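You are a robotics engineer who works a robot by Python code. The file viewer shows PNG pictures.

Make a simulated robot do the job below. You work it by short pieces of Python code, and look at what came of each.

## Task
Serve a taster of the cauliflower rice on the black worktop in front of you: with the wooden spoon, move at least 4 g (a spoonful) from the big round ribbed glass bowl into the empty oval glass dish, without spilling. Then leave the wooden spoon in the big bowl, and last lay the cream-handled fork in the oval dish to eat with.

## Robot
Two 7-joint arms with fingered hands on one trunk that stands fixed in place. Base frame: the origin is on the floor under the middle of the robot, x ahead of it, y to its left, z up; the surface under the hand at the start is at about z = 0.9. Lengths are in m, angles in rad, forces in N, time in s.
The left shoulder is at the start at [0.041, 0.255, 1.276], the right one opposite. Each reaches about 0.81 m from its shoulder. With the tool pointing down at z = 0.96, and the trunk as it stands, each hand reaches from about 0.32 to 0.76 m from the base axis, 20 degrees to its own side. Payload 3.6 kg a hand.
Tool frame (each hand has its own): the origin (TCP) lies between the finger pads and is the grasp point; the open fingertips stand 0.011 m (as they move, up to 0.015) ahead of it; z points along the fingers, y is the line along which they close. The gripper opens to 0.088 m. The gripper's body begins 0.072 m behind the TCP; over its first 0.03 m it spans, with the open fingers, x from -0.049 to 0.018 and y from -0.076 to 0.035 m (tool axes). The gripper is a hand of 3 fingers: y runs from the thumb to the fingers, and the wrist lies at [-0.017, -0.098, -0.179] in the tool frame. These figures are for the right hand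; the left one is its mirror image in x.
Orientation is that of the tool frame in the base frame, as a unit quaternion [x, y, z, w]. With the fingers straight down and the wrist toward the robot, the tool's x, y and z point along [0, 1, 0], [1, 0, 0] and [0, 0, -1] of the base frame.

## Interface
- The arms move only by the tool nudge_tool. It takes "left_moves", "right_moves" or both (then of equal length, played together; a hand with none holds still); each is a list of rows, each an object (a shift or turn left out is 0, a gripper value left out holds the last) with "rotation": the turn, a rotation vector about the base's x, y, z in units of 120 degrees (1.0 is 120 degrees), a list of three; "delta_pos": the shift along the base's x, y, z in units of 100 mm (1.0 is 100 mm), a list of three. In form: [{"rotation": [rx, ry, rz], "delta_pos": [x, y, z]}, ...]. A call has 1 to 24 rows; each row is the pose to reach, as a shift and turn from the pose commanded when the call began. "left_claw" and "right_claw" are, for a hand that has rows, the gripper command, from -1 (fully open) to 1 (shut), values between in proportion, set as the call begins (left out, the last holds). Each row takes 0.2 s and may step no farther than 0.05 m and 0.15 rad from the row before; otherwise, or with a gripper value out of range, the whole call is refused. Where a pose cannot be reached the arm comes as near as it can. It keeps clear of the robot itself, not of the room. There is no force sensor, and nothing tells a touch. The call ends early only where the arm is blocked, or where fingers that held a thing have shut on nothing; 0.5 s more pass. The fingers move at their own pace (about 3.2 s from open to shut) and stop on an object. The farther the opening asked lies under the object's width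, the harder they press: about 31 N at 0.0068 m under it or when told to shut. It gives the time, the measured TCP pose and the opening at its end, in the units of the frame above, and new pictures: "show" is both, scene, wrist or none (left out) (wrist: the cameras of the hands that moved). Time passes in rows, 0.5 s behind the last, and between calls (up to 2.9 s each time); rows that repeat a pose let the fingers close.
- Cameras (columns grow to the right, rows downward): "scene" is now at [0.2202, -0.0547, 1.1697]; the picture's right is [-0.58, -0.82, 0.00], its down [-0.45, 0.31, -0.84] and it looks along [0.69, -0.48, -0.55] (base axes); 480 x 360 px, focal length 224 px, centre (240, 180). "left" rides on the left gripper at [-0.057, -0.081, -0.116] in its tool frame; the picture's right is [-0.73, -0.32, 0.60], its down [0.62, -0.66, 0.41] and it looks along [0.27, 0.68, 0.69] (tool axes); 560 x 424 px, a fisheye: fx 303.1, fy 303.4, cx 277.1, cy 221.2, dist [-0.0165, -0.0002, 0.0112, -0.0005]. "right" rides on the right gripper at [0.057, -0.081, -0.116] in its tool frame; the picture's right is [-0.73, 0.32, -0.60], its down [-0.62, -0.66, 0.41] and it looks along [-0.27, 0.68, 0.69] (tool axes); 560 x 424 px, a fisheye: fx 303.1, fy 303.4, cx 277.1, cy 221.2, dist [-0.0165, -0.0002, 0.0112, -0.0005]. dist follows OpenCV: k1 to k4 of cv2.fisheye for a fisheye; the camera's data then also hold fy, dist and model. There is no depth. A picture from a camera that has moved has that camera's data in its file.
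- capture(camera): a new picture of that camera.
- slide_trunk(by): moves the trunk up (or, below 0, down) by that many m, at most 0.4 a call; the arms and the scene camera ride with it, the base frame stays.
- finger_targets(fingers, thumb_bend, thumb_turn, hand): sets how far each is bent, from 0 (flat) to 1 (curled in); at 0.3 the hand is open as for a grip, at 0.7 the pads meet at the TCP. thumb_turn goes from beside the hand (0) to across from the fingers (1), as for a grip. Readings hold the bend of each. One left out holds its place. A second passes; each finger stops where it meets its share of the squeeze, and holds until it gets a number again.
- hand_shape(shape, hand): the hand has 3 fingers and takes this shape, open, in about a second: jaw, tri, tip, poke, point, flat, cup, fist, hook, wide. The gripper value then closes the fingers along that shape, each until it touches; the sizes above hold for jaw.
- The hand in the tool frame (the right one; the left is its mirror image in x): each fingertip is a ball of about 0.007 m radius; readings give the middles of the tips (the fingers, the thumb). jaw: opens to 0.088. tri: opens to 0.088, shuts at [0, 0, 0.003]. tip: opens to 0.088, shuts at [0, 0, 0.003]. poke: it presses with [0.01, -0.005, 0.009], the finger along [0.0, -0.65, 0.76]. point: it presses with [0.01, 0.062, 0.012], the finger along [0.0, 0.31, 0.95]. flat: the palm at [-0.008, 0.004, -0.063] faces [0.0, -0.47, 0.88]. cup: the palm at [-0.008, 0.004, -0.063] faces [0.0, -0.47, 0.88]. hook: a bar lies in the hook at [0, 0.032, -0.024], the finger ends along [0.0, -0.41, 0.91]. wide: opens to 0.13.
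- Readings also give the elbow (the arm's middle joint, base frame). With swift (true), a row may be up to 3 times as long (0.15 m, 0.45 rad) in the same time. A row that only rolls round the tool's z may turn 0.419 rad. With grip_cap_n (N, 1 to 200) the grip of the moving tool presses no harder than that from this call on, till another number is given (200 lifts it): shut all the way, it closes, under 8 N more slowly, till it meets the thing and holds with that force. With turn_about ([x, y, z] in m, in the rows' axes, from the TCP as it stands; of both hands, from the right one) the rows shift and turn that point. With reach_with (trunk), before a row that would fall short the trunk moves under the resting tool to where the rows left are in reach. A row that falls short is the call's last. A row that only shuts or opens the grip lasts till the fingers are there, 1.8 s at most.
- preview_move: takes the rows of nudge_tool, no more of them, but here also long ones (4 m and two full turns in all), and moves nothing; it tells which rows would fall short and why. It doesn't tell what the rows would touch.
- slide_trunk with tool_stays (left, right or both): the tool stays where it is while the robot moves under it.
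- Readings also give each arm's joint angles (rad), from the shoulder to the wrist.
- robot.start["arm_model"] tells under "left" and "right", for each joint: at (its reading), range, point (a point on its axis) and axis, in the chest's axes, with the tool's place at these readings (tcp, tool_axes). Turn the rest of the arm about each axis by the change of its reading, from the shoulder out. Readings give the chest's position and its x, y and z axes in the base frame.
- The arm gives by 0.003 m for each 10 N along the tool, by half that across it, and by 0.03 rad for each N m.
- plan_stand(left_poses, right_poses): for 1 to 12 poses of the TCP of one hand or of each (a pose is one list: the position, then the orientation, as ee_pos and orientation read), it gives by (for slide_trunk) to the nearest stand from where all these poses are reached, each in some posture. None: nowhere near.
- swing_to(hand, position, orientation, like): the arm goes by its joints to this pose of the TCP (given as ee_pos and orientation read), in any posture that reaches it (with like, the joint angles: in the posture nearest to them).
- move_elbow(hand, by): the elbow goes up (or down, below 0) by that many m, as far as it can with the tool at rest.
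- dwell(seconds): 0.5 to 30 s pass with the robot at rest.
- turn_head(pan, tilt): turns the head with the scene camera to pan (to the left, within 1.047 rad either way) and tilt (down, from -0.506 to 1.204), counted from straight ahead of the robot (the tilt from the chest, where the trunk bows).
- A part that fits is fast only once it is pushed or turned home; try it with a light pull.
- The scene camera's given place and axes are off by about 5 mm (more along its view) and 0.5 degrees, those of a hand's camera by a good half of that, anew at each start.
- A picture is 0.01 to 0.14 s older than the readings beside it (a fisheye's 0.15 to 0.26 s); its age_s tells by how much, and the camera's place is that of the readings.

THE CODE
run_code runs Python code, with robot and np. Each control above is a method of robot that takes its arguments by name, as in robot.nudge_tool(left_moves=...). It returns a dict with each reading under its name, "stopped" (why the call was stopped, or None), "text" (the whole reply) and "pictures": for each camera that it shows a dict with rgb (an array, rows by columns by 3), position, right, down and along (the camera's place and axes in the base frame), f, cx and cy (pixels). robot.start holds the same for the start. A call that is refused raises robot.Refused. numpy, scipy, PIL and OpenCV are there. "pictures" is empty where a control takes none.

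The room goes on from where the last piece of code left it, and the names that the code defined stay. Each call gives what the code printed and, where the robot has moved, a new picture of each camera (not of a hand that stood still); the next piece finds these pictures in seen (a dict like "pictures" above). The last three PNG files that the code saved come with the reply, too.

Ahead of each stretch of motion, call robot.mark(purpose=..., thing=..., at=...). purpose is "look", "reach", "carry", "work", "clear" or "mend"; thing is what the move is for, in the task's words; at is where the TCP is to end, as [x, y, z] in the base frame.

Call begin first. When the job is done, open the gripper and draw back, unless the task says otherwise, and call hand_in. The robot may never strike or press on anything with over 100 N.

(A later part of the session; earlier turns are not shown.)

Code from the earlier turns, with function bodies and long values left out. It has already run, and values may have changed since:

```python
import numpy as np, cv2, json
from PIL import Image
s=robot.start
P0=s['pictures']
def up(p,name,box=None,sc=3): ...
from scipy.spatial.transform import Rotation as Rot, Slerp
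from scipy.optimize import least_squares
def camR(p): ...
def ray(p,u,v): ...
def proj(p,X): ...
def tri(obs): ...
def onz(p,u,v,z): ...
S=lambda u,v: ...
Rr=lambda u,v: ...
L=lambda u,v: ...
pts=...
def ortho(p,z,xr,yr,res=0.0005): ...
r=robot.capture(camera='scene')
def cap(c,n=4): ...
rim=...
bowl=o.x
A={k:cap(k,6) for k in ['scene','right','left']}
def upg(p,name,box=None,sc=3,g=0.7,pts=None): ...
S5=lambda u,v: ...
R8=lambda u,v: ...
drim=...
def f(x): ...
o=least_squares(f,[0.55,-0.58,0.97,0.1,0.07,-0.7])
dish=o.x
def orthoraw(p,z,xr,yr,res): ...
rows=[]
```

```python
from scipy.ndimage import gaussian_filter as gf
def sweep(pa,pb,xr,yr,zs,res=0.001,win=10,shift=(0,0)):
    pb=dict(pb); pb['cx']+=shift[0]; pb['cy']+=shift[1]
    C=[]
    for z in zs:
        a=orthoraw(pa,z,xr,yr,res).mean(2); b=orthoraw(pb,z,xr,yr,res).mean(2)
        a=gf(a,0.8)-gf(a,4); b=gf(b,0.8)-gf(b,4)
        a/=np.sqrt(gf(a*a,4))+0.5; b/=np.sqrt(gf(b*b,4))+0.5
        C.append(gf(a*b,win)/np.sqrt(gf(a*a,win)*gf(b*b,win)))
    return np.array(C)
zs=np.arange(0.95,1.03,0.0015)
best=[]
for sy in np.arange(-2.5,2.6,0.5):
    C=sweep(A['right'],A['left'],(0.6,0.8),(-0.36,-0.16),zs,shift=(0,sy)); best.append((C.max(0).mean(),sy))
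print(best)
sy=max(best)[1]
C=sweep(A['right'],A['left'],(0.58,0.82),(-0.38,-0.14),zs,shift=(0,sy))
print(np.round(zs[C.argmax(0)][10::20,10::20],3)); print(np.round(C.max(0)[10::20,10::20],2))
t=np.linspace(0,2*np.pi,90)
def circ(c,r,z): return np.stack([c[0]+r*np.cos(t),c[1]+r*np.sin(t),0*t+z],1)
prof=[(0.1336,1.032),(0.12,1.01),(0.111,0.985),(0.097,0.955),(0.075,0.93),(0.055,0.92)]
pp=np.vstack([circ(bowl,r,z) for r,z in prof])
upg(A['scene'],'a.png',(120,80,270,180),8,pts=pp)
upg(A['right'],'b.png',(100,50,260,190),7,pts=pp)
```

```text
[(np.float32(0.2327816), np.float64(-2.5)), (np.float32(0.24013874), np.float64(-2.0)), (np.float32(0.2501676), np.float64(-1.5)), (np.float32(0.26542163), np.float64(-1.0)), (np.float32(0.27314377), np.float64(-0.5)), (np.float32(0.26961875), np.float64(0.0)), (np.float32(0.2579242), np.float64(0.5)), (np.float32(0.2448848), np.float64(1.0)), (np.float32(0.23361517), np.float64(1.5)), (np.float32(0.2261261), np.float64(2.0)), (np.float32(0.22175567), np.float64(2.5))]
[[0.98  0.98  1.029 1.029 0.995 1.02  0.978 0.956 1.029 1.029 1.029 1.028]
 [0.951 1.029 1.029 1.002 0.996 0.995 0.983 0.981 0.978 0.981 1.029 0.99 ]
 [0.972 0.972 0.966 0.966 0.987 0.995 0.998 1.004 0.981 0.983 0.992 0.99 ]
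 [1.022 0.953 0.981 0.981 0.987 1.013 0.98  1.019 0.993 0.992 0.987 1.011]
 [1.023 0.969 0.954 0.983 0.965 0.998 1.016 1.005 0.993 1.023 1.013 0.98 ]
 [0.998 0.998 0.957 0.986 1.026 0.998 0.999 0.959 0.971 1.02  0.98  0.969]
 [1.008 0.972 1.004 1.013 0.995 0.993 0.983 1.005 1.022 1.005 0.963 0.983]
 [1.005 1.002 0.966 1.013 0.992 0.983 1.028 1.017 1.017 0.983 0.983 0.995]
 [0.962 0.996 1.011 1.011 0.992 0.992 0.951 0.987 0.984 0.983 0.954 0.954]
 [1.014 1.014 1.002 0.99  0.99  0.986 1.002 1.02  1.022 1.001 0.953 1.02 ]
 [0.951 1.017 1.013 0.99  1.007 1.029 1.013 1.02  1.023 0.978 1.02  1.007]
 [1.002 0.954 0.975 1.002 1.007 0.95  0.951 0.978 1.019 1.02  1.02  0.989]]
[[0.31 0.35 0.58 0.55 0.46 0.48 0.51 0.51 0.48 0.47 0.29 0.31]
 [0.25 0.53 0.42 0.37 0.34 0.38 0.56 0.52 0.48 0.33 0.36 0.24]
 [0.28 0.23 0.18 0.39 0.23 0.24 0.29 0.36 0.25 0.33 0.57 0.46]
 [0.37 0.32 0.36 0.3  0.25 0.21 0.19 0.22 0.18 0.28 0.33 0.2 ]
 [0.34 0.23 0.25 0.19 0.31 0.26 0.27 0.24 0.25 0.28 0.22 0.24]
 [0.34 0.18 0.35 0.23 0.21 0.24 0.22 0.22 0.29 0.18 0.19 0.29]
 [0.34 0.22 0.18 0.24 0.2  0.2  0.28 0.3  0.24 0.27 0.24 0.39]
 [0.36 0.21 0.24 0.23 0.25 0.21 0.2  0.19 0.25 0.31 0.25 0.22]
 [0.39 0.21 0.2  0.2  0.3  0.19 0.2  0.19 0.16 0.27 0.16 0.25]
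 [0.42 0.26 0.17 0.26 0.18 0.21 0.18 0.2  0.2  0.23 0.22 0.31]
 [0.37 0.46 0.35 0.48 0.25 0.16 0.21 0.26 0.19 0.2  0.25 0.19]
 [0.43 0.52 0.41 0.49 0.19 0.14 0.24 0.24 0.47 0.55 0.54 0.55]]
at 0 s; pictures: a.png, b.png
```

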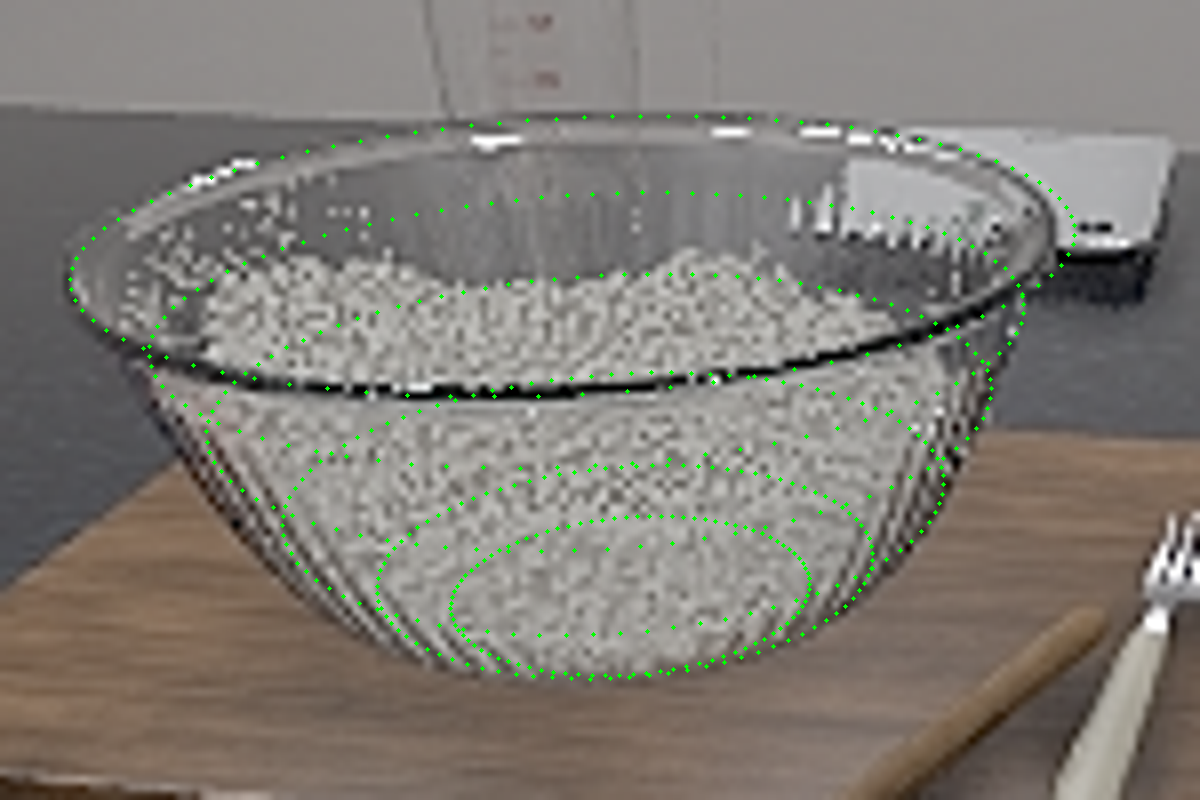

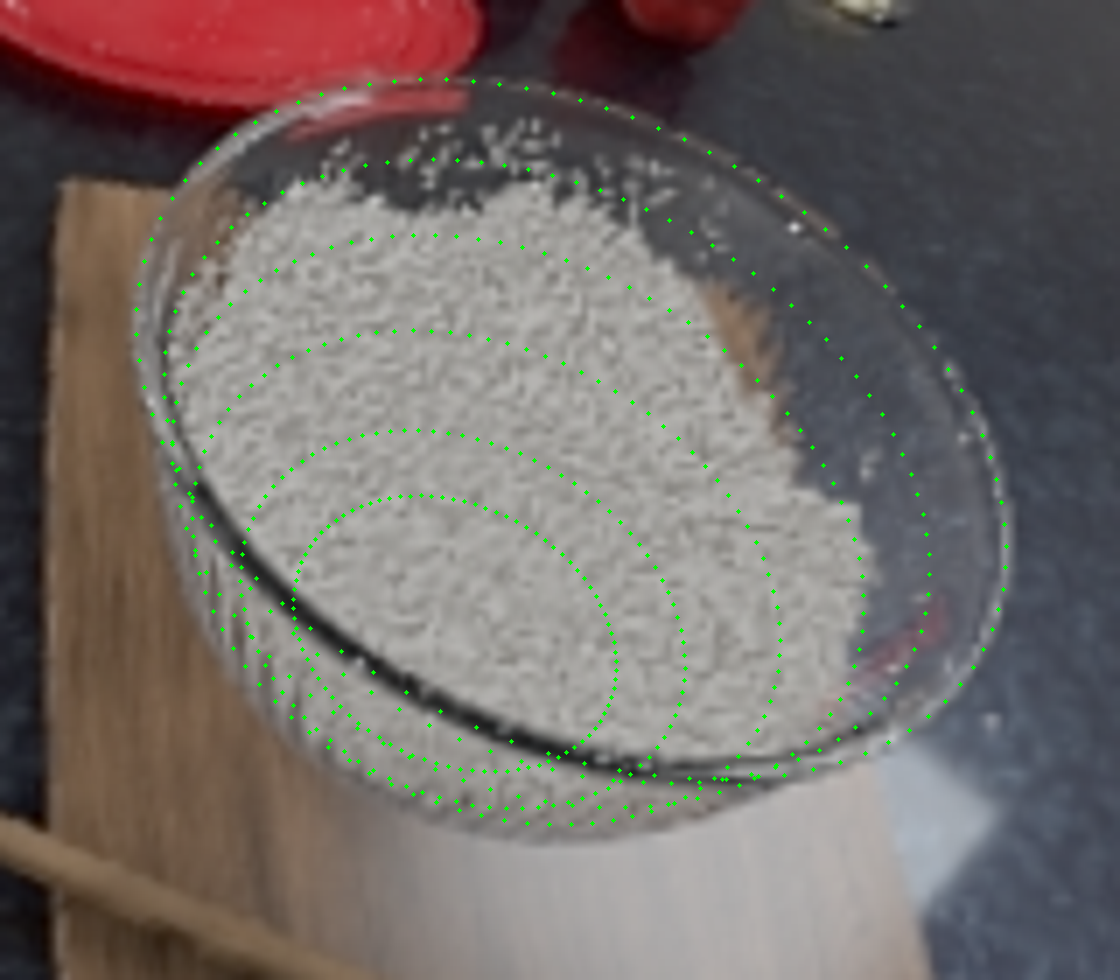

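```python
AM=s['arm_model']['right']
def fk(q,st):
    R=np.eye(3);T=np.zeros(3);pts=[]
    for i in range(7):
        p=np.array(AM['point'][i]);a=np.array(AM['axis'][i]);a=a/np.linalg.norm(a)
        pts.append(R@p+T)
        Ri=Rot.from_rotvec(a*(q[i]-AM['at'][i])).as_matrix()
        T=T+R@(p-Ri@p);R=R@Ri
    C=np.array(st['chest axes']).T;c=np.array(st['chest position'])
    return C@(R@np.array(AM['tcp'])+T)+c, C@R@np.array(AM['tool_axes']).T, np.array(pts)@C.T+c
print(fk(s['right_joint angles'],s))
lo,hi=np.array(AM['range']).T
def ik(p,R,q0,st,w=0.01):
    def f(q):
        pp,RR,_=fk(q,st)
        return np.r_[(pp-p)*10,Rot.from_matrix(RR@R.T).as_rotvec()*2,w*(q-q0),0.02*((q-(lo+hi)/2)/((hi-lo)/2))**5]
    o=least_squares(f,np.clip(q0,lo+1e-3,hi-1e-3),bounds=(lo,hi))
    return o.x,np.linalg.norm(o.fun[:6])
D=np.radians
def Rsp(h,p,r=0): return Rot.from_euler('ZYX',[h,p,r],degrees=True).as_matrix()
TILT=20
ST=np.diag([1.,-1,-1])@Rot.from_euler('x',-TILT,degrees=True).as_matrix()  # tool axes in spoon frame
def tool_from_head(c,h,p,r=0,L=0.124):
    Rs=Rsp(h,p,r);Rt=Rs@ST
    return np.array(c)-Rs[:,0]*L-Rt[:,2]*0.003,Rt
G=np.array([0.5245,-0.2267,0.928]);Rg=Rsp(107.4,4.8)@ST
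print(Rg)
def hv(h): return np.array([np.cos(D(h)),np.sin(D(h)),0])
B=np.array([bowl[0],bowl[1],0]);Dc=np.array([dish[0],dish[1],0]);Z=np.array([0,0,1.])
for H,HD in [(80,45),(60,30),(45,10)]:
    q=np.array(s['right_joint angles'])
    seq=[('pre',G-Rg[:,2]*0.07-hv(17)*0.02,Rg),('grip',G,Rg),('lift',G+[-0.04,-0.02,0.16],Rg),
    ('enter',*tool_from_head(B-0.04*hv(H)+1.02*Z,H,40)),('deep',*tool_from_head(B+0.02*hv(H)+0.975*Z,H,30)),('out',*tool_from_head(B+0.03*hv(H)+1.06*Z,H,0)),
    ('dish',*tool_from_head(Dc+1.0*Z,HD,0)),('dump',*tool_from_head(Dc+0.965*Z,HD,35,10)),('dump',*tool_from_head(Dc+0.965*Z,HD,70,20)),('dumproll',*tool_from_head(Dc+0.965*Z,HD,30,75))]
    print(H,HD)
    for n,p,R in seq:
        q,e=ik(p,R,q,s); print(n,p,np.round(q,2),round(e,3),fk(q,s)[2][3])
```

```text
(array([ 0.3131, -0.4444,  1.2995]), array([[-0.0014,  1.    ,  0.0029],
       [ 1.    ,  0.0014, -0.0017],
       [-0.0017,  0.0029, -1.    ]]), array([[ 0.0407, -0.1869,  1.2753],
       [ 0.0406, -0.2549,  1.2753],
       [ 0.0433, -0.3475,  1.2616],
       [ 0.0667, -0.5664,  1.2529],
       [ 0.121 , -0.5502,  1.3313],
       [ 0.2148, -0.4609,  1.4782],
       [ 0.2481, -0.461 ,  1.4344]]))
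[[-0.298   0.8881  0.3499]
 [ 0.9509  0.3083  0.0272]
 [-0.0837  0.3408 -0.9364]]
80 45
pre [ 0.4809 -0.2345  0.9935] [ 0.19  0.58 -0.27  2.17  0.36 -1.1   0.24] 0.0 [ 0.1056 -0.4189  1.0163]
grip [ 0.5245 -0.2267  0.928 ] [ 0.25  0.49 -0.35  1.88  0.31 -0.89  0.18] 0.0 [ 0.1208 -0.3927  1.0055]
lift [ 0.4845 -0.2467  1.088 ] [ 0.43  0.7  -0.26  2.27  0.55 -1.33  0.34] 0.0 [ 0.1567 -0.45    1.0593]
enter [ 0.667  -0.3928  1.1019] [ 0.96  0.52 -0.6   1.42 -0.09 -1.3   0.18] 0.0 [ 0.2748 -0.3953  1.1216]
deep [ 0.6752 -0.3463  1.0394] [ 0.88  0.42 -0.58  1.35 -0.12 -1.2   0.34] 0.0 [ 0.2709 -0.368   1.0954]
out [ 0.6738 -0.3542  1.0628] [ 0.82  0.48 -0.32  1.42  0.26 -1.11  0.41] 0.0 [ 0.2549 -0.39    1.0908]
dish [ 0.4552 -0.6684  1.0028] [ 0.15  0.65  0.49  1.63  0.19 -1.08  0.42] 0.0 [ 0.0886 -0.4558  1.0397]
dump [ 0.4726 -0.6517  1.0385] [ 0.52  0.67  0.11  1.5  -0.25 -1.5   0.18] 0.0 [ 0.1745 -0.451   1.0709]
dump [ 0.5156 -0.6094  1.0825] [ 0.93  0.4  -0.12  0.95 -0.93 -1.61 -0.04] 0.0 [ 0.2803 -0.3743  1.1124]
dumproll [ 0.47   -0.6585  1.0285] [ 1.4   0.61  0.36  0.19 -0.69 -1.73  0.14] 0.63 [ 0.2909 -0.441   1.2448]
60 30
pre [ 0.4809 -0.2345  0.9935] [ 0.19  0.58 -0.27  2.17  0.36 -1.1   0.24] 0.0 [ 0.1056 -0.4189  1.0163]
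grip [ 0.5245 -0.2267  0.928 ] [ 0.25  0.49 -0.35  1.88  0.31 -0.89  0.18] 0.0 [ 0.1208 -0.3927  1.0055]
lift [ 0.4845 -0.2467  1.088 ] [ 0.43  0.7  -0.26  2.27  0.55 -1.33  0.34] 0.0 [ 0.1567 -0.45    1.0593]
enter [ 0.6236 -0.3767  1.1019] [ 0.93  0.36 -0.55  1.43 -0.4  -1.65  0.3 ] 0.0 [ 0.2858 -0.3498  1.1048]
deep [ 0.6472 -0.3358  1.0394] [ 0.87  0.22 -0.48  1.29 -0.47 -1.49  0.49] 0.0 [ 0.2812 -0.3113  1.0825]
out [ 0.6432 -0.3427  1.0628] [ 0.73  0.26 -0.2   1.56 -0.23 -1.37  0.62] 0.0 [ 0.2535 -0.3284  1.0574]
dish [ 0.4357 -0.6425  1.0028] [ 0.21  0.47  0.5   1.77 -0.18 -1.28  0.57] 0.0 [ 0.1085 -0.4087  1.0109]
dump [ 0.4569 -0.6309  1.0385] [ 0.64  0.38  0.31  1.46 -0.71 -1.58  0.12] 0.0 [ 0.2214 -0.3791  1.0515]
dump [ 0.5093 -0.6012  1.0825] [ 1.22  0.3   0.07  0.39 -1.24 -1.64  0.23] 0.001 [ 0.3261 -0.3484  1.186 ]
dumproll [ 0.4526 -0.6368  1.0285] [ 1.4   0.62  0.62  0.19 -0.86 -1.84  0.35] 0.54 [ 0.2845 -0.4493  1.2447]
45 10
pre [ 0.4809 -0.2345  0.9935] [ 0.19  0.58 -0.27  2.17  0.36 -1.1   0.24] 0.0 [ 0.1056 -0.4189  1.0163]
grip [ 0.5245 -0.2267  0.928 ] [ 0.25  0.49 -0.35  1.88  0.31 -0.89  0.18] 0.0 [ 0.1208 -0.3927  1.0055]
lift [ 0.4845 -0.2467  1.088 ] [ 0.43  0.7  -0.26  2.27  0.55 -1.33  0.34] 0.0 [ 0.1567 -0.45    1.0593]
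enter [ 0.5962 -0.3553  1.1019] [ 0.9   0.09 -0.32  1.34 -0.82 -1.76  0.26] 0.0 [ 0.292  -0.2735  1.089 ]
deep [ 0.6296 -0.3219  1.0394] [ 0.88 -0.01 -0.27  1.15 -0.83 -1.58  0.54] 0.0 [ 0.289  -0.2449  1.0845]
out [ 0.6239 -0.3276  1.0628] [ 0.73  0.04 -0.12  1.55 -0.61 -1.49  0.7 ] 0.0 [ 0.2573 -0.2629  1.0491]
dish [ 0.4213 -0.6019  1.0028] [ 0.37  0.2   0.49  1.82 -0.69 -1.45  0.69] 0.0 [ 0.1595 -0.3289  0.995 ]
dump [ 0.4452 -0.5982  1.0385] [ 0.83  0.13  0.54  1.31 -1.23 -1.6   0.26] 0.0 [ 0.2749 -0.3093  1.0744]
dump [ 0.5046 -0.5883  1.0825] [ 1.35  0.29  0.32  0.2  -1.46 -1.79  0.42] 0.356 [ 0.3337 -0.3518  1.2215]
dumproll [ 0.4392 -0.6023  1.0285] [ 1.43  0.62  1.11  0.19 -1.2  -1.95  0.66] 0.363 [ 0.2766 -0.4584  1.242 ]
at 0 s; pictures: none, as the robot has not moved
```

```python
cmd=[np.array(s['right_ee_pos'],float),Rot.from_quat(s['right_orientation']).as_matrix()]
last=s
def meas(r=None):
    r=r or last
    return np.array(r['right_ee_pos'],float),Rot.from_quat(r['right_orientation']).as_matrix()
def mkrows(poses):
    return [{'delta_pos':((p-cmd[0])*10).tolist(),'rotation':(Rot.from_matrix(R@cmd[1].T).as_rotvec()/D(120)).tolist()} for p,R in poses]
def steps(poses):
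    pp=[cmd]+list(poses)
    return max(np.linalg.norm(a[0]-b[0]) for a,b in zip(pp,pp[1:])),max(Rot.from_matrix(a[1]@b[1].T).magnitude() for a,b in zip(pp,pp[1:]))
def play(poses,w=None,**kw):
    global cmd,last
    if w is not None: kw['right_claw']=float(np.clip(1-2*w/0.088,-1,1))
    r=robot.nudge_tool(right_moves=mkrows(poses),**kw); last=r
    cmd=[np.array(poses[-1][0]),np.array(poses[-1][1])]
    p,R=meas(r)
    print('t',r['time'],'stopped',r['stopped'],'pos',p,'err',p-cmd[0],Rot.from_matrix(R@cmd[1].T).as_rotvec(),'w',r['right_width'],'q',r['right_joint angles'],'tips',r['right_fingertips'])
    if r['stopped']: print(r['text']); cmd=[p,R]
    return r
def ease(n):
    u=np.arange(1,n+1)/n; return u*u*(3-2*u)
from math import comb
def bez(ctrl,R1,n,start=None):
    st=start or cmd
    P=[st[0]]+[np.array(c,float) for c in ctrl];m=len(P)-1
    sl=Slerp([0,1],Rot.from_matrix([st[1],R1]))
    return [(sum(comb(m,i)*u**i*(1-u)**(m-i)*P[i] for i in range(m+1)),sl(u).as_matrix()) for u in ease(n)]
pre=G-Rg[:,2]*0.06-hv(17)*0.005
path=bez([[0.42,-0.29,1.17],pre],Rg,16); print(steps(path))
print(robot.preview_move(right_moves=mkrows(path))['text'])
robot.mark(purpose='reach',thing='wooden spoon',at=G.tolist())
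r=play(path,w=0.04)
print(r['text'])
```

```text
(np.float64(0.03944239951619363), 0.044727789247740596)
every row is in reach
right fingertips at the last pose, as now bent (base frame): [[0.539, -0.204, 1.0], [0.545, -0.223, 1.001], [0.451, -0.245, 0.968]]
t 4.3 stopped None pos [ 0.4966 -0.2284  0.9857] err [-0.0021  0.0014  0.0015] [ 0.0017 -0.0038 -0.0019] w 0.0393 q [-1.175, 2.377, 0.531, 2.117, -0.11, -0.838, 2.079] tips [[0.009, 0.027, 0.0036], [-0.0098, 0.0272, 0.0031], [0.0002, -0.0278, 0.002]]
time: 4.3
left_ee_pos: [0.4489, -0.0218, 1.2836]
left_orientation: [0.707, 0.707, 0.0, -0.001]
left_width: 0.0877
left_shape: jaw
left_bend: [0.3, 0.3, 0.97]
left_fingertips: [[-0.0101, 0.0515, 0.0034], [0.0099, 0.0513, 0.0031], [-0.0002, -0.0513, 0.0007]]
left_joint angles: [1.74, 0.077, -1.087, 1.695, 1.044, -2.012, 1.365]
left_elbow: [0.3497, 0.2525, 1.3292]
right_ee_pos: [0.4966, -0.2284, 0.9857]
right_orientation: [0.577, 0.796, 0.117, 0.137]
right_width: 0.0393
right_shape: jaw
right_bend: [0.52, 0.51, 1.0]
right_fingertips: [[0.009, 0.027, 0.0036], [-0.0098, 0.0272, 0.0031], [0.0002, -0.0278, 0.002]]
right_joint angles: [-1.175, 2.377, 0.531, 2.117, -0.11, -0.838, 2.079]
right_elbow: [0.2731, -0.4601, 1.3366]
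right joints allow a turn about the tool's z of: [0.349, -1.92]
trunk travel left (down, up): [-0.418, 0.339]
chest position: [0.0235, -0.0004, 1.2794]
chest axes: [[0.9985, 0.0001, -0.0554], [0.0, 1.0, 0.0009], [0.0554, -0.0009, 0.9985]]
head pan, tilt: [-0.614, 0.574]
at 4 s; pictures: scene, right
```

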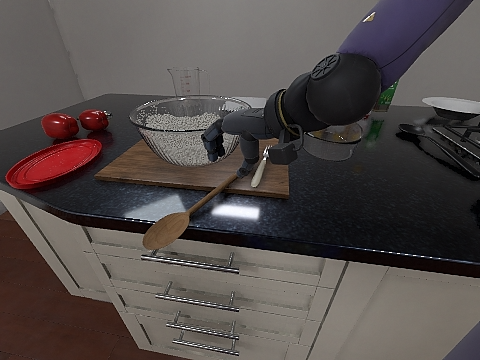

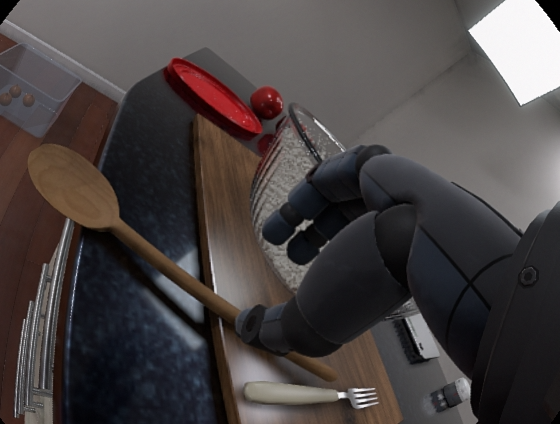

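```python
A1={k:cap(k,6) for k in ['scene','right','left']}; st1=last
print({k:v for k,v in A1['right'].items() if k!='rgb'})
upg(A1['scene'],'a.png',(120,80,340,260),6)
upg(A1['right'],'b.png',(10,100,410,424),3.5)
upg(A1['left'],'c.png',(330,40,560,320),4)
pv=lambda poses: print(robot.preview_move(right_moves=mkrows(poses))['text'])
for H,HD in [(90,50),(105,60)]:
  seq=[(G,Rg),(G+[-0.04,-0.02,0.16],Rg),tool_from_head(B-0.04*hv(H)+1.02*Z,H,40),tool_from_head(B+0.02*hv(H)+0.975*Z,H,30),tool_from_head(B+0.03*hv(H)+1.06*Z,H,0),tool_from_head(Dc+1.0*Z,HD,0),tool_from_head(Dc+0.965*Z,HD,70,20)]
  pv(seq)
```

```text
{'position': array([ 0.3672, -0.2015,  1.0619]), 'right': array([ 0.2884, -0.6192,  0.7304]), 'down': array([-0.2624, -0.7847, -0.5616]), 'along': array([ 0.9208, -0.0298, -0.3888]), 'f': 303.1, 'cx': 277.1, 'cy': 221.2, 'fy': 303.4, 'dist': array([-0.0165, -0.0002,  0.0112, -0.0005]), 'model': 'fisheye', 'age_s': 0.169}
right hand would fall short: row 1, 4, 5, 7 (row 1: joint 1, 2 at its end (1 is at the shoulder); short by 0.032 m and 0.0 rad; another posture of the arm reaches the last pose; with reach_with the robot looks for a place from which the rows are in reach)
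right fingertips at the last pose, as now bent (base frame): [[0.537, -0.628, 1.074], [0.532, -0.633, 1.093], [0.493, -0.594, 1.084]]
right hand would fall short: row 1, 4, 5 (row 1: joint 1, 2 at its end (1 is at the shoulder); short by 0.032 m and 0.0 rad; another posture of the arm reaches the last pose; with reach_with the robot looks for a place from which the rows are in reach)
right fingertips at the last pose, as now bent (base frame): [[0.545, -0.628, 1.074], [0.542, -0.634, 1.093], [0.496, -0.603, 1.084]]
at 4 s; pictures: scene, a.png, b.png, c.png
```

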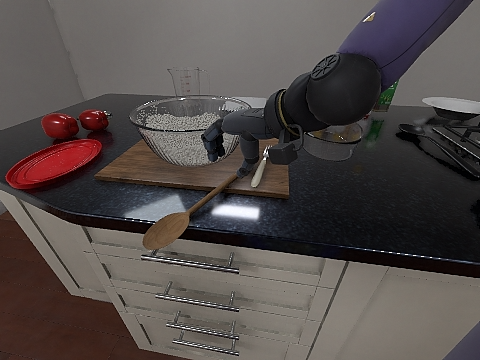

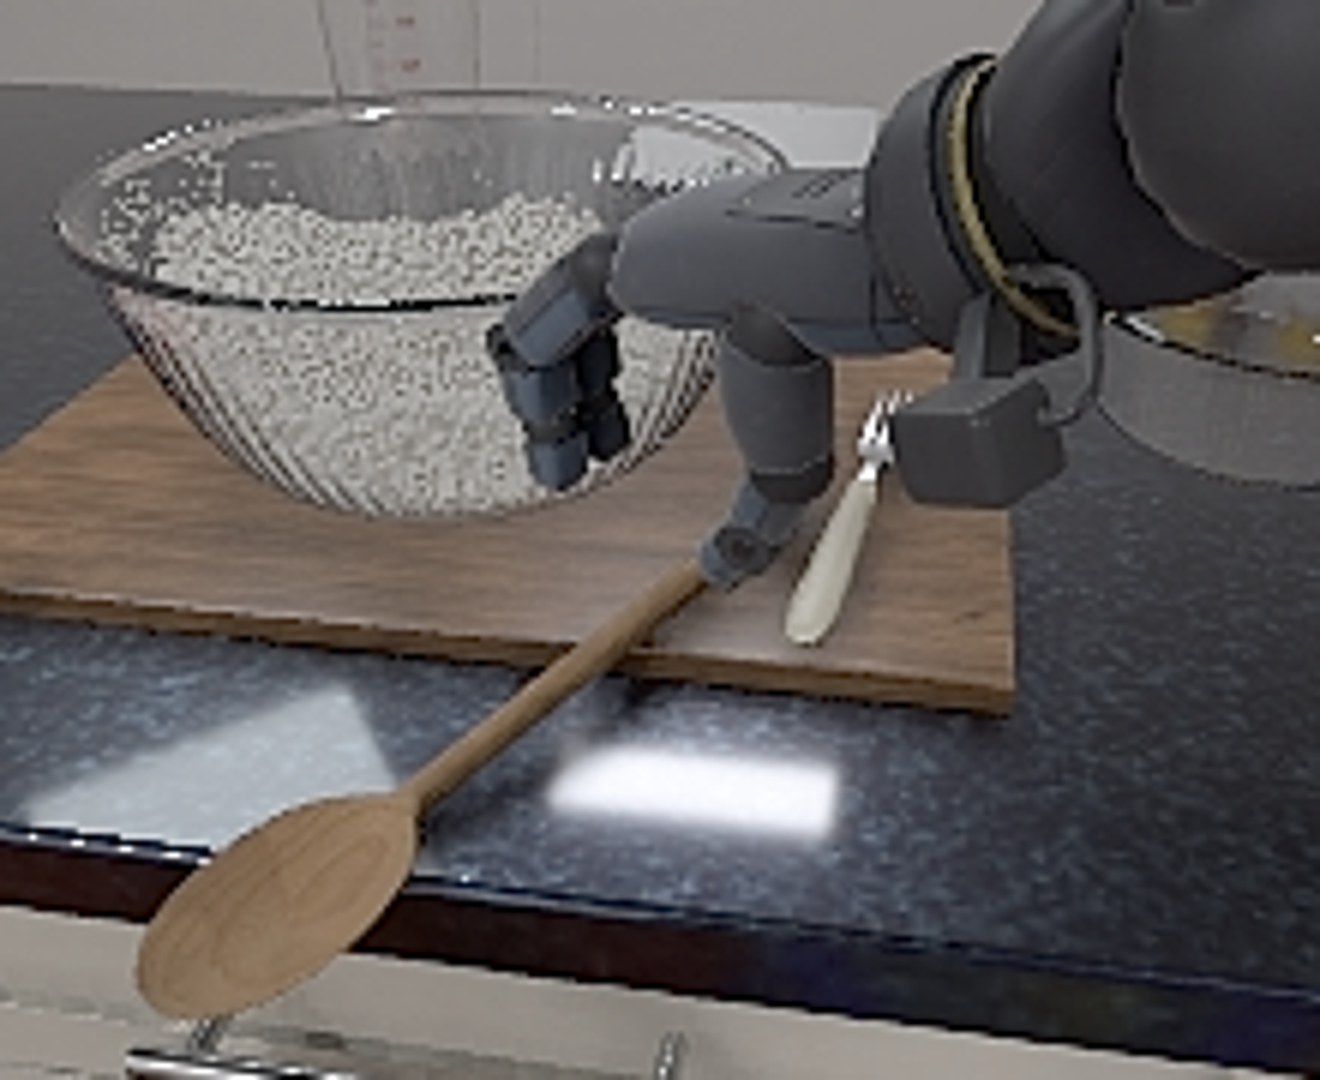

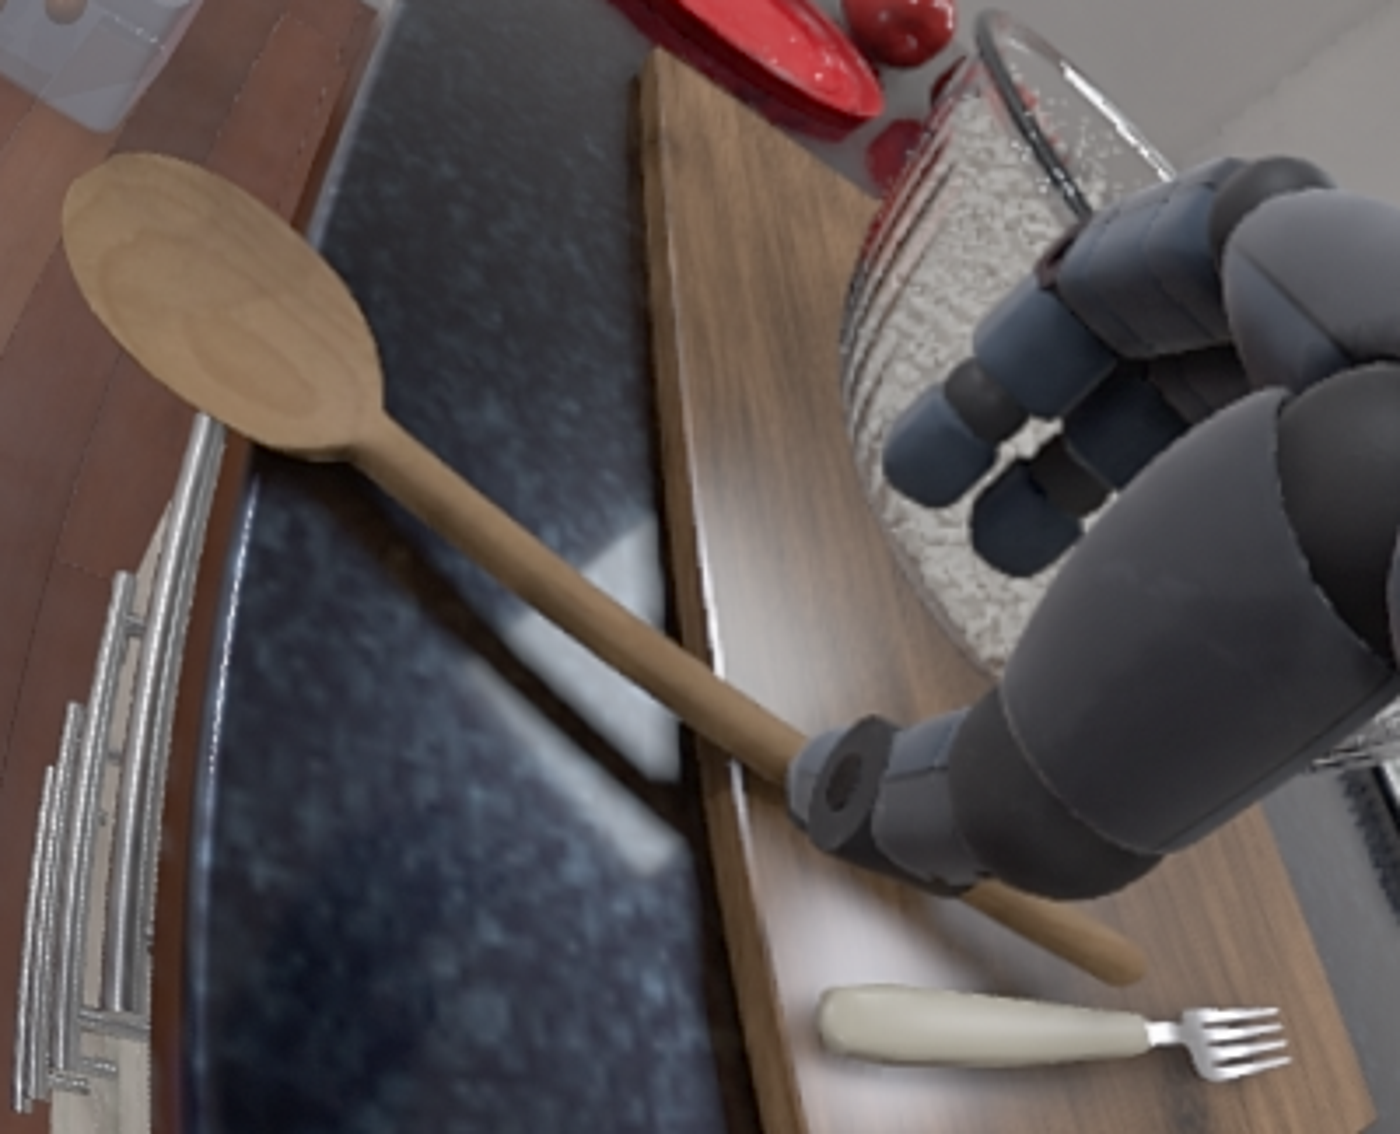

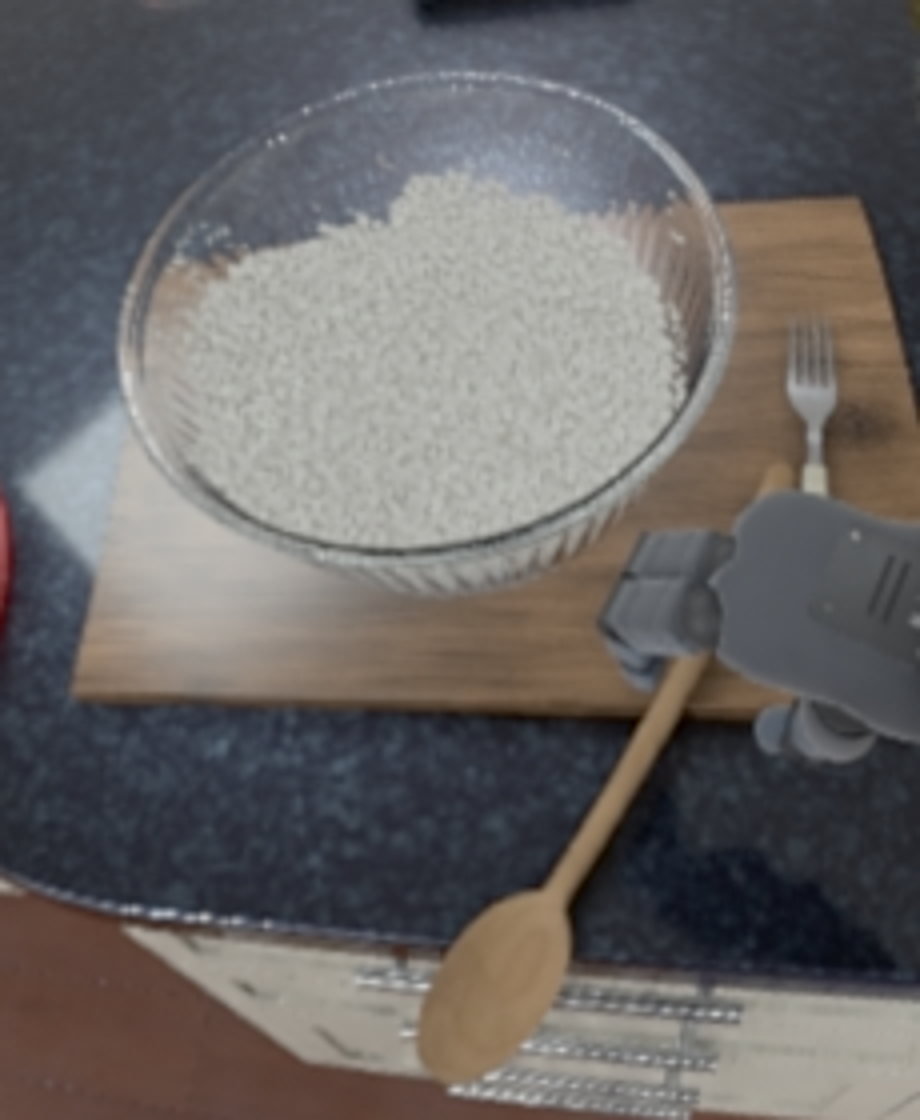

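```python
q0=np.array(last['right_joint angles'])
print(fk(q0,last)[0],meas()[0])
hp=np.array([[0.01,0.035,0.008],[-0.01,0.035,0.008],[0,-0.03,0.012],[0.015,0.052,-0.04],[-0.02,0.052,-0.04],[-0.049,0.035,-0.072],[0.018,0.035,-0.072],[0.07,-0.09,-0.1]])
for seed in [[0.19,0.58,-0.27,2.17,0.36,-1.1,0.24],[0.4,0.9,-0.7,2.17,0.3,-0.8,0.7],[0.9,1.1,-1.3,2.15,0.2,-0.7,1.2],[1.5,1.0,-2.0,2.1,0.0,-0.7,1.7]]:
    q1,e=ik(pre,Rg,np.array(seed),last,w=0.05)
    print('target',q1,e,fk(q1,last)[2][3])
    for u in np.linspace(0,1,9):
        p,R,J=fk(q0+(q1-q0)*u,last); X=hp@R.T+p
        print('  ',p,'minz %.3f'%X[:,2].min(),'bowl %.3f'%(np.linalg.norm(X[:,:2]-bowl[:2],axis=1).min()-0.135),'rot %.2f'%Rot.from_matrix(R@Rg.T).magnitude(),J[3],J[5])
```

```text
[ 0.4931 -0.2266  0.9882] [ 0.4966 -0.2284  0.9857]
target [ 0.2296  0.5481 -0.3006  2.0864  0.3483 -1.0571  0.2188] 0.00014035830261370491 [ 0.1153 -0.4086  1.0177]
   [ 0.4931 -0.2266  0.9882] minz 0.967 bowl 0.028 rot 0.01 [ 0.2705 -0.4585  1.335 ] [ 0.3479 -0.2769  1.1232]
   [ 0.5111 -0.3437  1.0261] minz 1.004 bowl 0.025 rot 0.26 [ 0.2103 -0.508   1.3459] [ 0.3486 -0.3453  1.1504]
   [ 0.4968 -0.4377  1.0465] minz 1.024 bowl 0.081 rot 0.46 [ 0.1468 -0.5432  1.3321] [ 0.3337 -0.3996  1.1641]
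   [ 0.4673 -0.4979  1.0422] minz 1.021 bowl 0.143 rot 0.58 [ 0.0903 -0.5622  1.2946] [ 0.3134 -0.4346  1.1612]
   [ 0.4409 -0.5176  1.0164] minz 0.996 bowl 0.176 rot 0.62 [ 0.0502 -0.5638  1.2387] [ 0.2979 -0.4471  1.1447]
   [ 0.4309 -0.4953  0.9816] minz 0.962 bowl 0.168 rot 0.58 [ 0.0325 -0.5478  1.173 ] [ 0.2946 -0.4359  1.1222]
   [ 0.442  -0.4344  0.9548] minz 0.936 bowl 0.120 rot 0.46 [ 0.0395 -0.5153  1.1076] [ 0.3059 -0.402   1.1041]
   [ 0.469  -0.3424  0.9521] minz 0.933 bowl 0.057 rot 0.27 [ 0.0692 -0.468   1.053 ] [ 0.3286 -0.3486  1.1008]
   [ 0.4987 -0.2298  0.9842] minz 0.963 bowl 0.022 rot 0.00 [ 0.1153 -0.4086  1.0177] [ 0.3542 -0.2807  1.1198]
target [ 0.4692  0.8779 -0.7127  2.0864  0.3016 -0.9258  0.675 ] 0.00036700834793005065 [ 0.147  -0.4812  1.0927]
   [ 0.4931 -0.2266  0.9882] minz 0.967 bowl 0.028 rot 0.01 [ 0.2705 -0.4585  1.335 ] [ 0.3479 -0.2769  1.1232]
   [ 0.5093 -0.3406  1.0237] minz 1.002 bowl 0.025 rot 0.25 [ 0.2164 -0.5011  1.3553] [ 0.3489 -0.3448  1.1507]
   [ 0.4966 -0.4308  1.0447] minz 1.023 bowl 0.077 rot 0.42 [ 0.1592 -0.5339  1.3521] [ 0.3349 -0.3987  1.1659]
   [ 0.4709 -0.4877  1.043 ] minz 1.021 bowl 0.134 rot 0.53 [ 0.1085 -0.5555  1.3261] [ 0.3158 -0.4334  1.1649]
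   [ 0.449  -0.5054  1.0213] minz 1.000 bowl 0.163 rot 0.57 [ 0.073  -0.5648  1.2819] [ 0.3017 -0.4458  1.1501]
   [ 0.4425 -0.4831  0.9908] minz 0.971 bowl 0.153 rot 0.53 [ 0.0586 -0.5616  1.2272] [ 0.2996 -0.4347  1.129 ]
   [ 0.4541 -0.4242  0.9669] minz 0.947 bowl 0.107 rot 0.42 [ 0.0677 -0.546   1.1713] [ 0.3111 -0.4011  1.1114]
   [ 0.4772 -0.3364  0.9626] minz 0.943 bowl 0.050 rot 0.24 [ 0.099  -0.5188  1.1238] [ 0.3322 -0.3482  1.1065]
   [ 0.4987 -0.2298  0.9842] minz 0.963 bowl 0.022 rot 0.00 [ 0.147  -0.4812  1.0927] [ 0.3542 -0.2808  1.1198]
target [ 0.9519  1.0502 -1.3288  2.0864  0.1999 -0.8388  1.108 ] 0.0004242198624960653 [ 0.1854 -0.5099  1.1731]
   [ 0.4931 -0.2266  0.9882] minz 0.967 bowl 0.028 rot 0.01 [ 0.2705 -0.4585  1.335 ] [ 0.3479 -0.2769  1.1232]
   [ 0.5085 -0.352   1.028 ] minz 1.006 bowl 0.029 rot 0.26 [ 0.2149 -0.4982  1.3672] [ 0.348  -0.3532  1.1549]
   [ 0.4914 -0.4491  1.0522] minz 1.030 bowl 0.094 rot 0.45 [ 0.1552 -0.5298  1.3716] [ 0.3299 -0.4129  1.1725]
   [ 0.4619 -0.506   1.0492] minz 1.027 bowl 0.157 rot 0.56 [ 0.1041 -0.5519  1.3495] [ 0.3069 -0.4493  1.1701]
   [ 0.4409 -0.5172  1.0235] minz 1.002 bowl 0.182 rot 0.60 [ 0.0723 -0.5636  1.3079] [ 0.2922 -0.4589  1.1513]
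   [ 0.4399 -0.4843  0.9907] minz 0.970 bowl 0.161 rot 0.55 [ 0.0662 -0.5647  1.2577] [ 0.2934 -0.4416  1.127 ]
   [ 0.4573 -0.4158  0.9685] minz 0.948 bowl 0.104 rot 0.43 [ 0.0869 -0.5555  1.2114] [ 0.3098 -0.4014  1.1095]
   [ 0.4814 -0.3255  0.9668] minz 0.946 bowl 0.044 rot 0.25 [ 0.1296 -0.5368  1.1804] [ 0.3334 -0.3449  1.1068]
   [ 0.4987 -0.2298  0.9842] minz 0.963 bowl 0.022 rot 0.00 [ 0.1854 -0.5099  1.1731] [ 0.3542 -0.2808  1.1198]
target [ 1.5463  1.0132 -2.0469  2.0864  0.0593 -0.7959  1.5528] 0.0005105788406365832 [ 0.2259 -0.5043  1.2517]
   [ 0.4931 -0.2266  0.9882] minz 0.967 bowl 0.028 rot 0.01 [ 0.2705 -0.4585  1.335 ] [ 0.3479 -0.2769  1.1232]
   [ 0.5062 -0.3747  1.0348] minz 1.012 bowl 0.040 rot 0.30 [ 0.2059 -0.5006  1.3774] [ 0.3444 -0.3691  1.1599]
   [ 0.4776 -0.4827  1.0584] minz 1.035 bowl 0.131 rot 0.51 [ 0.1364 -0.5335  1.3815] [ 0.3165 -0.4373  1.1761]
   [ 0.4401 -0.5329  1.0435] minz 1.020 bowl 0.198 rot 0.64 [ 0.0825 -0.5553  1.3513] [ 0.2864 -0.4712  1.1637]
   [ 0.4234 -0.5218  1.0043] minz 0.982 bowl 0.207 rot 0.68 [ 0.0589 -0.5653  1.301 ] [ 0.274  -0.4681  1.1334]
   [ 0.4349 -0.4607  0.9684] minz 0.947 bowl 0.159 rot 0.63 [ 0.0708 -0.5637  1.2501] [ 0.2847 -0.4336  1.1047]
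   [ 0.4607 -0.3727  0.9549] minz 0.934 bowl 0.085 rot 0.49 [ 0.1128 -0.5518  1.2177] [ 0.3094 -0.38    1.0925]
   [ 0.4834 -0.2866  0.9637] minz 0.943 bowl 0.038 rot 0.27 [ 0.1706 -0.5313  1.2169] [ 0.3349 -0.3238  1.0994]
   [ 0.4987 -0.2298  0.9842] minz 0.963 bowl 0.022 rot 0.00 [ 0.2259 -0.5043  1.2517] [ 0.3542 -0.2808  1.1198]
at 4 s; pictures: none, as the robot has not moved
```

```python
def lowered(st,dz):
    d=dict(st); d['chest position']=np.array(st['chest position'])+[0,0,dz]; return d
for dz in [-0.05,-0.07,-0.09,-0.11]:
    st=lowered(last,dz); q,e=ik(G,Rg,q0,st); print(dz,q,e,fk(q,st)[2][3])
st=lowered(last,-0.09)
for lift in [G+[-0.05,-0.03,0.17],G+[-0.06,-0.12,0.18],G+[-0.05,-0.2,0.18]]:
  qa,e=ik(lift,Rg,q0,st); print('lift',lift,qa,e)
  pe,Re=tool_from_head(B-0.07*hv(95)+1.09*Z,95,30)
  q1,e=ik(pe,Re,np.array([0.96,0.52,-0.6,1.42,-0.09,-1.3,0.18]),st); print(pe,q1,e)
  for u in np.linspace(0,1,7):
    p,R,J=fk(qa+(q1-qa)*u,st); print('    ',p,'head',p+R[:,0]*0.165,'end',p-R[:,0]*0.125)
# bundle adjustment with mount errors
def adj(p,x):
    R=camR(p); q=dict(p); q['position']=p['position']+R@x[:3]; R2=R@Rot.from_rotvec(x[3:]).as_matrix()
    q['right'],q['down'],q['along']=R2.T; return q
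R1=lambda u,v:(A1['right'],10+u/3.5,100+v/3.5)
obs={k:[(('scene' if p is P0['scene'] else 'right' if p is P0['right'] else 'left'),p,u,v) for p,u,v in o] for k,o in pts.items()}
for k,uv in {'handle end':(1136,968),'neck':(368,437),'tip':(85,175),'fork end':(822,1020),'fork neck':(1147,1035),'fork tip':(1288,1036),'board NL':(657,45)}.items(): obs[k].append(('right',*R1(*uv)))
p1,Rm1=meas(st1); tips=np.array(st1['right_fingertips'])@Rm1.T+p1
known=[('right',*R1(927,465),tips[0]),('right',*R1(1013,535),tips[1]),('scene',A1['scene'],120+556/6,80+463/6,tips[0]),('scene',A1['scene'],120+730/6,80+557/6,tips[2]),('left',A1['left'],330+775/4,40+730/4,tips[2])]
names=list(obs); ci={'scene':0,'right':1,'left':2}
def f(x):
    out=[]
    for c,i in ci.items():
        k=1 if c=='scene' else 0.6
        out+=list(x[6*i:6*i+3]/(0.0035*k))+list(x[6*i+3:6*i+6]/(D(0.35)*k))
    for j,n in enumerate(names):
        for c,p,u,v in obs[n]: out+=list((proj(adj(p,x[6*ci[c]:6*ci[c]+6]),x[18+3*j:21+3*j])[0]-[u,v])/(1.2 if n=='tip' else 0.6))
    for c,p,u,v,X in known: out+=list((proj(adj(p,x[6*ci[c]:6*ci[c]+6]),X)[0]-[u,v])/(2 if c=='right' else 1))
    return out
o=least_squares(f,np.r_[np.zeros(18),np.concatenate([tri(pts[n])[0] for n in names])])
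CAL={c:o.x[6*i:6*i+6] for c,i in ci.items()}; print(CAL, np.sqrt(np.mean(o.fun**2)),o.fun[-10:])
PT={n:o.x[18+3*j:21+3*j] for j,n in enumerate(names)}; print(PT)
```

```text
-0.05 [-1.1519  2.5236  0.4383  1.9797 -0.1614 -0.7657  2.2772] 0.0010009415486437767 [ 0.294  -0.4239  1.2984]
-0.07 [-1.1347  2.4395  0.5186  2.0149 -0.0699 -0.7373  2.1183] 0.00047772487922847487 [ 0.2795 -0.4436  1.2786]
-0.09 [-1.0804  2.4145  0.5294  2.0459 -0.0039 -0.7187  2.0561] 0.00038399285379991433 [ 0.2711 -0.4496  1.2696]
-0.11 [-1.026   2.3914  0.5405  2.0725  0.0684 -0.7004  1.991 ] 0.00030806454297584623 [ 0.2624 -0.4549  1.2601]
lift [ 0.4745 -0.2567  1.098 ] [-0.388   2.2051  0.3887  2.3044  0.7149 -0.5808  1.4578] 0.00018132534324192095
[ 0.7054 -0.4373  1.1544] [ 1.2843  0.5628 -0.4318  1.1477  0.4273 -1.1802 -0.2953] 8.733494485915392e-05
     [ 0.4745 -0.2567  1.098 ] head [ 0.4253 -0.0998  1.0842] end [ 0.5118 -0.3756  1.1085]
     [ 0.5244 -0.4088  1.1874] head [ 0.5262 -0.2477  1.1519] end [ 0.523  -0.5309  1.2143]
     [ 0.5251 -0.5447  1.2143] head [ 0.5712 -0.3909  1.1762] end [ 0.4902 -0.6612  1.2431]
     [ 0.5312 -0.6228  1.1811] head [ 0.5986 -0.4768  1.1444] end [ 0.4801 -0.7334  1.209 ]
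     [ 0.5734 -0.6237  1.1319] head [ 0.6356 -0.4766  1.0904] end [ 0.5262 -0.7351  1.1633]
     [ 0.6426 -0.5537  1.1152] head [ 0.675  -0.4018  1.0594] end [ 0.6181 -0.6687  1.1575]
     [ 0.7054 -0.4373  1.1544] head [ 0.693  -0.2949  1.0719] end [ 0.7149 -0.5451  1.2169]
lift [ 0.4645 -0.3467  1.108 ] [-0.496   1.6585  0.7047  2.2216  1.168  -0.7821  0.5779] 0.0002997363837595763
[ 0.7054 -0.4373  1.1544] [ 1.2843  0.5628 -0.4318  1.1477  0.4273 -1.1802 -0.2953] 8.733494485915392e-05
     [ 0.4645 -0.3467  1.108 ] head [ 0.4154 -0.1898  1.0942] end [ 0.5017 -0.4656  1.1185]
     [ 0.4924 -0.4651  1.1316] head [ 0.4832 -0.3024  1.1058] end [ 0.4994 -0.5884  1.1512]
     [ 0.5081 -0.549   1.1205] head [ 0.5271 -0.3874  1.0933] end [ 0.4937 -0.6714  1.1411]
     [ 0.5386 -0.5822  1.0908] head [ 0.5687 -0.4223  1.0632] end [ 0.5159 -0.7033  1.1116]
     [ 0.5916 -0.5646  1.0726] head [ 0.616  -0.405   1.0383] end [ 0.5731 -0.6855  1.0985]
     [ 0.6542 -0.5096  1.0907] head [ 0.6613 -0.3532  1.0386] end [ 0.6489 -0.628   1.1302]
     [ 0.7054 -0.4373  1.1544] head [ 0.693  -0.2949  1.0719] end [ 0.7149 -0.5451  1.2169]
lift [ 0.4745 -0.4267  1.108 ] [ 0.2455  1.8556 -0.2178  2.0145  1.5871 -0.4535  0.1734] 0.0007634337218687808
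[ 0.7054 -0.4373  1.1544] [ 1.2843  0.5628 -0.4318  1.1477  0.4273 -1.1802 -0.2953] 8.733494485915392e-05
     [ 0.4745 -0.4267  1.108 ] head [ 0.4254 -0.2698  1.0942] end [ 0.5117 -0.5455  1.1185]
     [ 0.5086 -0.4833  1.122 ] head [ 0.4744 -0.3249  1.0912] end [ 0.5345 -0.6034  1.1453]
     [ 0.5433 -0.5241  1.1229] head [ 0.5245 -0.3656  1.081 ] end [ 0.5576 -0.6442  1.1546]
     [ 0.5828 -0.5414  1.1173] head [ 0.5752 -0.3842  1.0675] end [ 0.5886 -0.6604  1.155 ]
     [ 0.627  -0.5313  1.1149] head [ 0.624  -0.3767  1.0573] end [ 0.6293 -0.6484  1.1585]
     [ 0.6706 -0.4949  1.1253] head [ 0.6654 -0.3447  1.0572] end [ 0.6746 -0.6087  1.1768]
     [ 0.7054 -0.4373  1.1544] head [ 0.693  -0.2949  1.0719] end [ 0.7149 -0.5451  1.2169]
{'scene': array([ 0.0021,  0.007 , -0.0087, -0.0051,  0.0001,  0.0029]), 'right': array([ 0.0006,  0.0016,  0.0002,  0.0004, -0.0064, -0.0021]), 'left': array([ 0.    ,  0.0016,  0.0036, -0.0026, -0.0024,  0.0018])} 0.6980958460549859 [-0.1495 -0.1221  0.0147 -0.3352  0.833   0.7009 -0.7036  0.318   0.0027  0.5655]
{'handle end': array([ 0.5624, -0.3454,  0.9301]), 'neck': array([ 0.5001, -0.1437,  0.9116]), 'tip': array([ 0.473 , -0.0652,  0.9055]), 'fork end': array([ 0.4913, -0.2812,  0.9165]), 'fork neck': array([ 0.5548, -0.3622,  0.924 ]), 'fork tip': array([ 0.6056, -0.4277,  0.9252]), 'board NL': array([ 0.7306, -0.0291,  0.9126]), 'board FR': array([ 0.637 , -0.5214,  0.9145]), 'board NR': array([ 0.4367, -0.3246,  0.9124])}
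at 4 s; pictures: none, as the robot has not moved
```

```python
ax=(PT['handle end']-PT['neck']);ax/=np.linalg.norm(ax);print(ax,np.degrees(np.arctan2(-ax[1],-ax[0])),np.degrees(np.arcsin(ax[2])))
Gc=PT['neck']+ax*0.085; print(Gc)
robot.mark(purpose='reach',thing='wooden spoon',at=(Gc-Rg[:,2]*0.003).tolist())
r=robot.slide_trunk(by=-0.09,tool_stays='right'); last=r; print(r['text'])
A2={k:cap(k,6) for k in ['scene','right','left']}; st2=last
ca=lambda A,k: adj(A[k],CAL[k])
line=np.array([PT['neck']+ax*d for d in np.arange(-0.08,0.215,0.01)])
upg(ca(A2,'scene'),'a.png',(120,40,340,220),6,pts=line)
upg(ca(A2,'right'),'b.png',(10,100,410,424),3.5,pts=line)
upg(ca(A2,'left'),'c.png',(300,0,560,320),3.5,pts=line)
```

```text
[ 0.2943 -0.9517  0.0875] 107.18318092883283 5.018728958881676
[ 0.5251 -0.2246  0.919 ]
time: 6.3
left_ee_pos: [0.4478, -0.0207, 1.1933]
left_orientation: [0.707, 0.707, 0.0, -0.001]
left_width: 0.0877
left_shape: jaw
left_bend: [0.3, 0.3, 0.97]
left_fingertips: [[-0.0101, 0.0515, 0.0034], [0.0099, 0.0513, 0.0031], [-0.0002, -0.0513, 0.0007]]
left_joint angles: [1.838, 0.093, -1.115, 1.758, 1.121, -2.018, 1.449]
left_elbow: [0.3696, 0.2558, 1.2492]
right_ee_pos: [0.4967, -0.2284, 0.9867]
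right_orientation: [0.577, 0.796, 0.116, 0.138]
right_width: 0.0393
right_shape: jaw
right_bend: [0.52, 0.51, 1.0]
right_fingertips: [[0.009, 0.027, 0.0036], [-0.0098, 0.0272, 0.0031], [0.0002, -0.0278, 0.002]]
right_joint angles: [-0.745, 2.335, 0.435, 2.318, 0.138, -0.785, 1.963]
right_elbow: [0.2477, -0.4715, 1.3148]
trunk travel left (down, up): [-0.328, 0.429]
chest position: [0.0458, -0.0015, 1.1886]
chest axes: [[0.994, 0.0001, -0.1097], [0.0, 1.0, 0.0009], [0.1097, -0.0009, 0.994]]
head pan, tilt: [-0.614, 0.574]
at 6 s; pictures: scene, left, a.png, b.png, c.png
```

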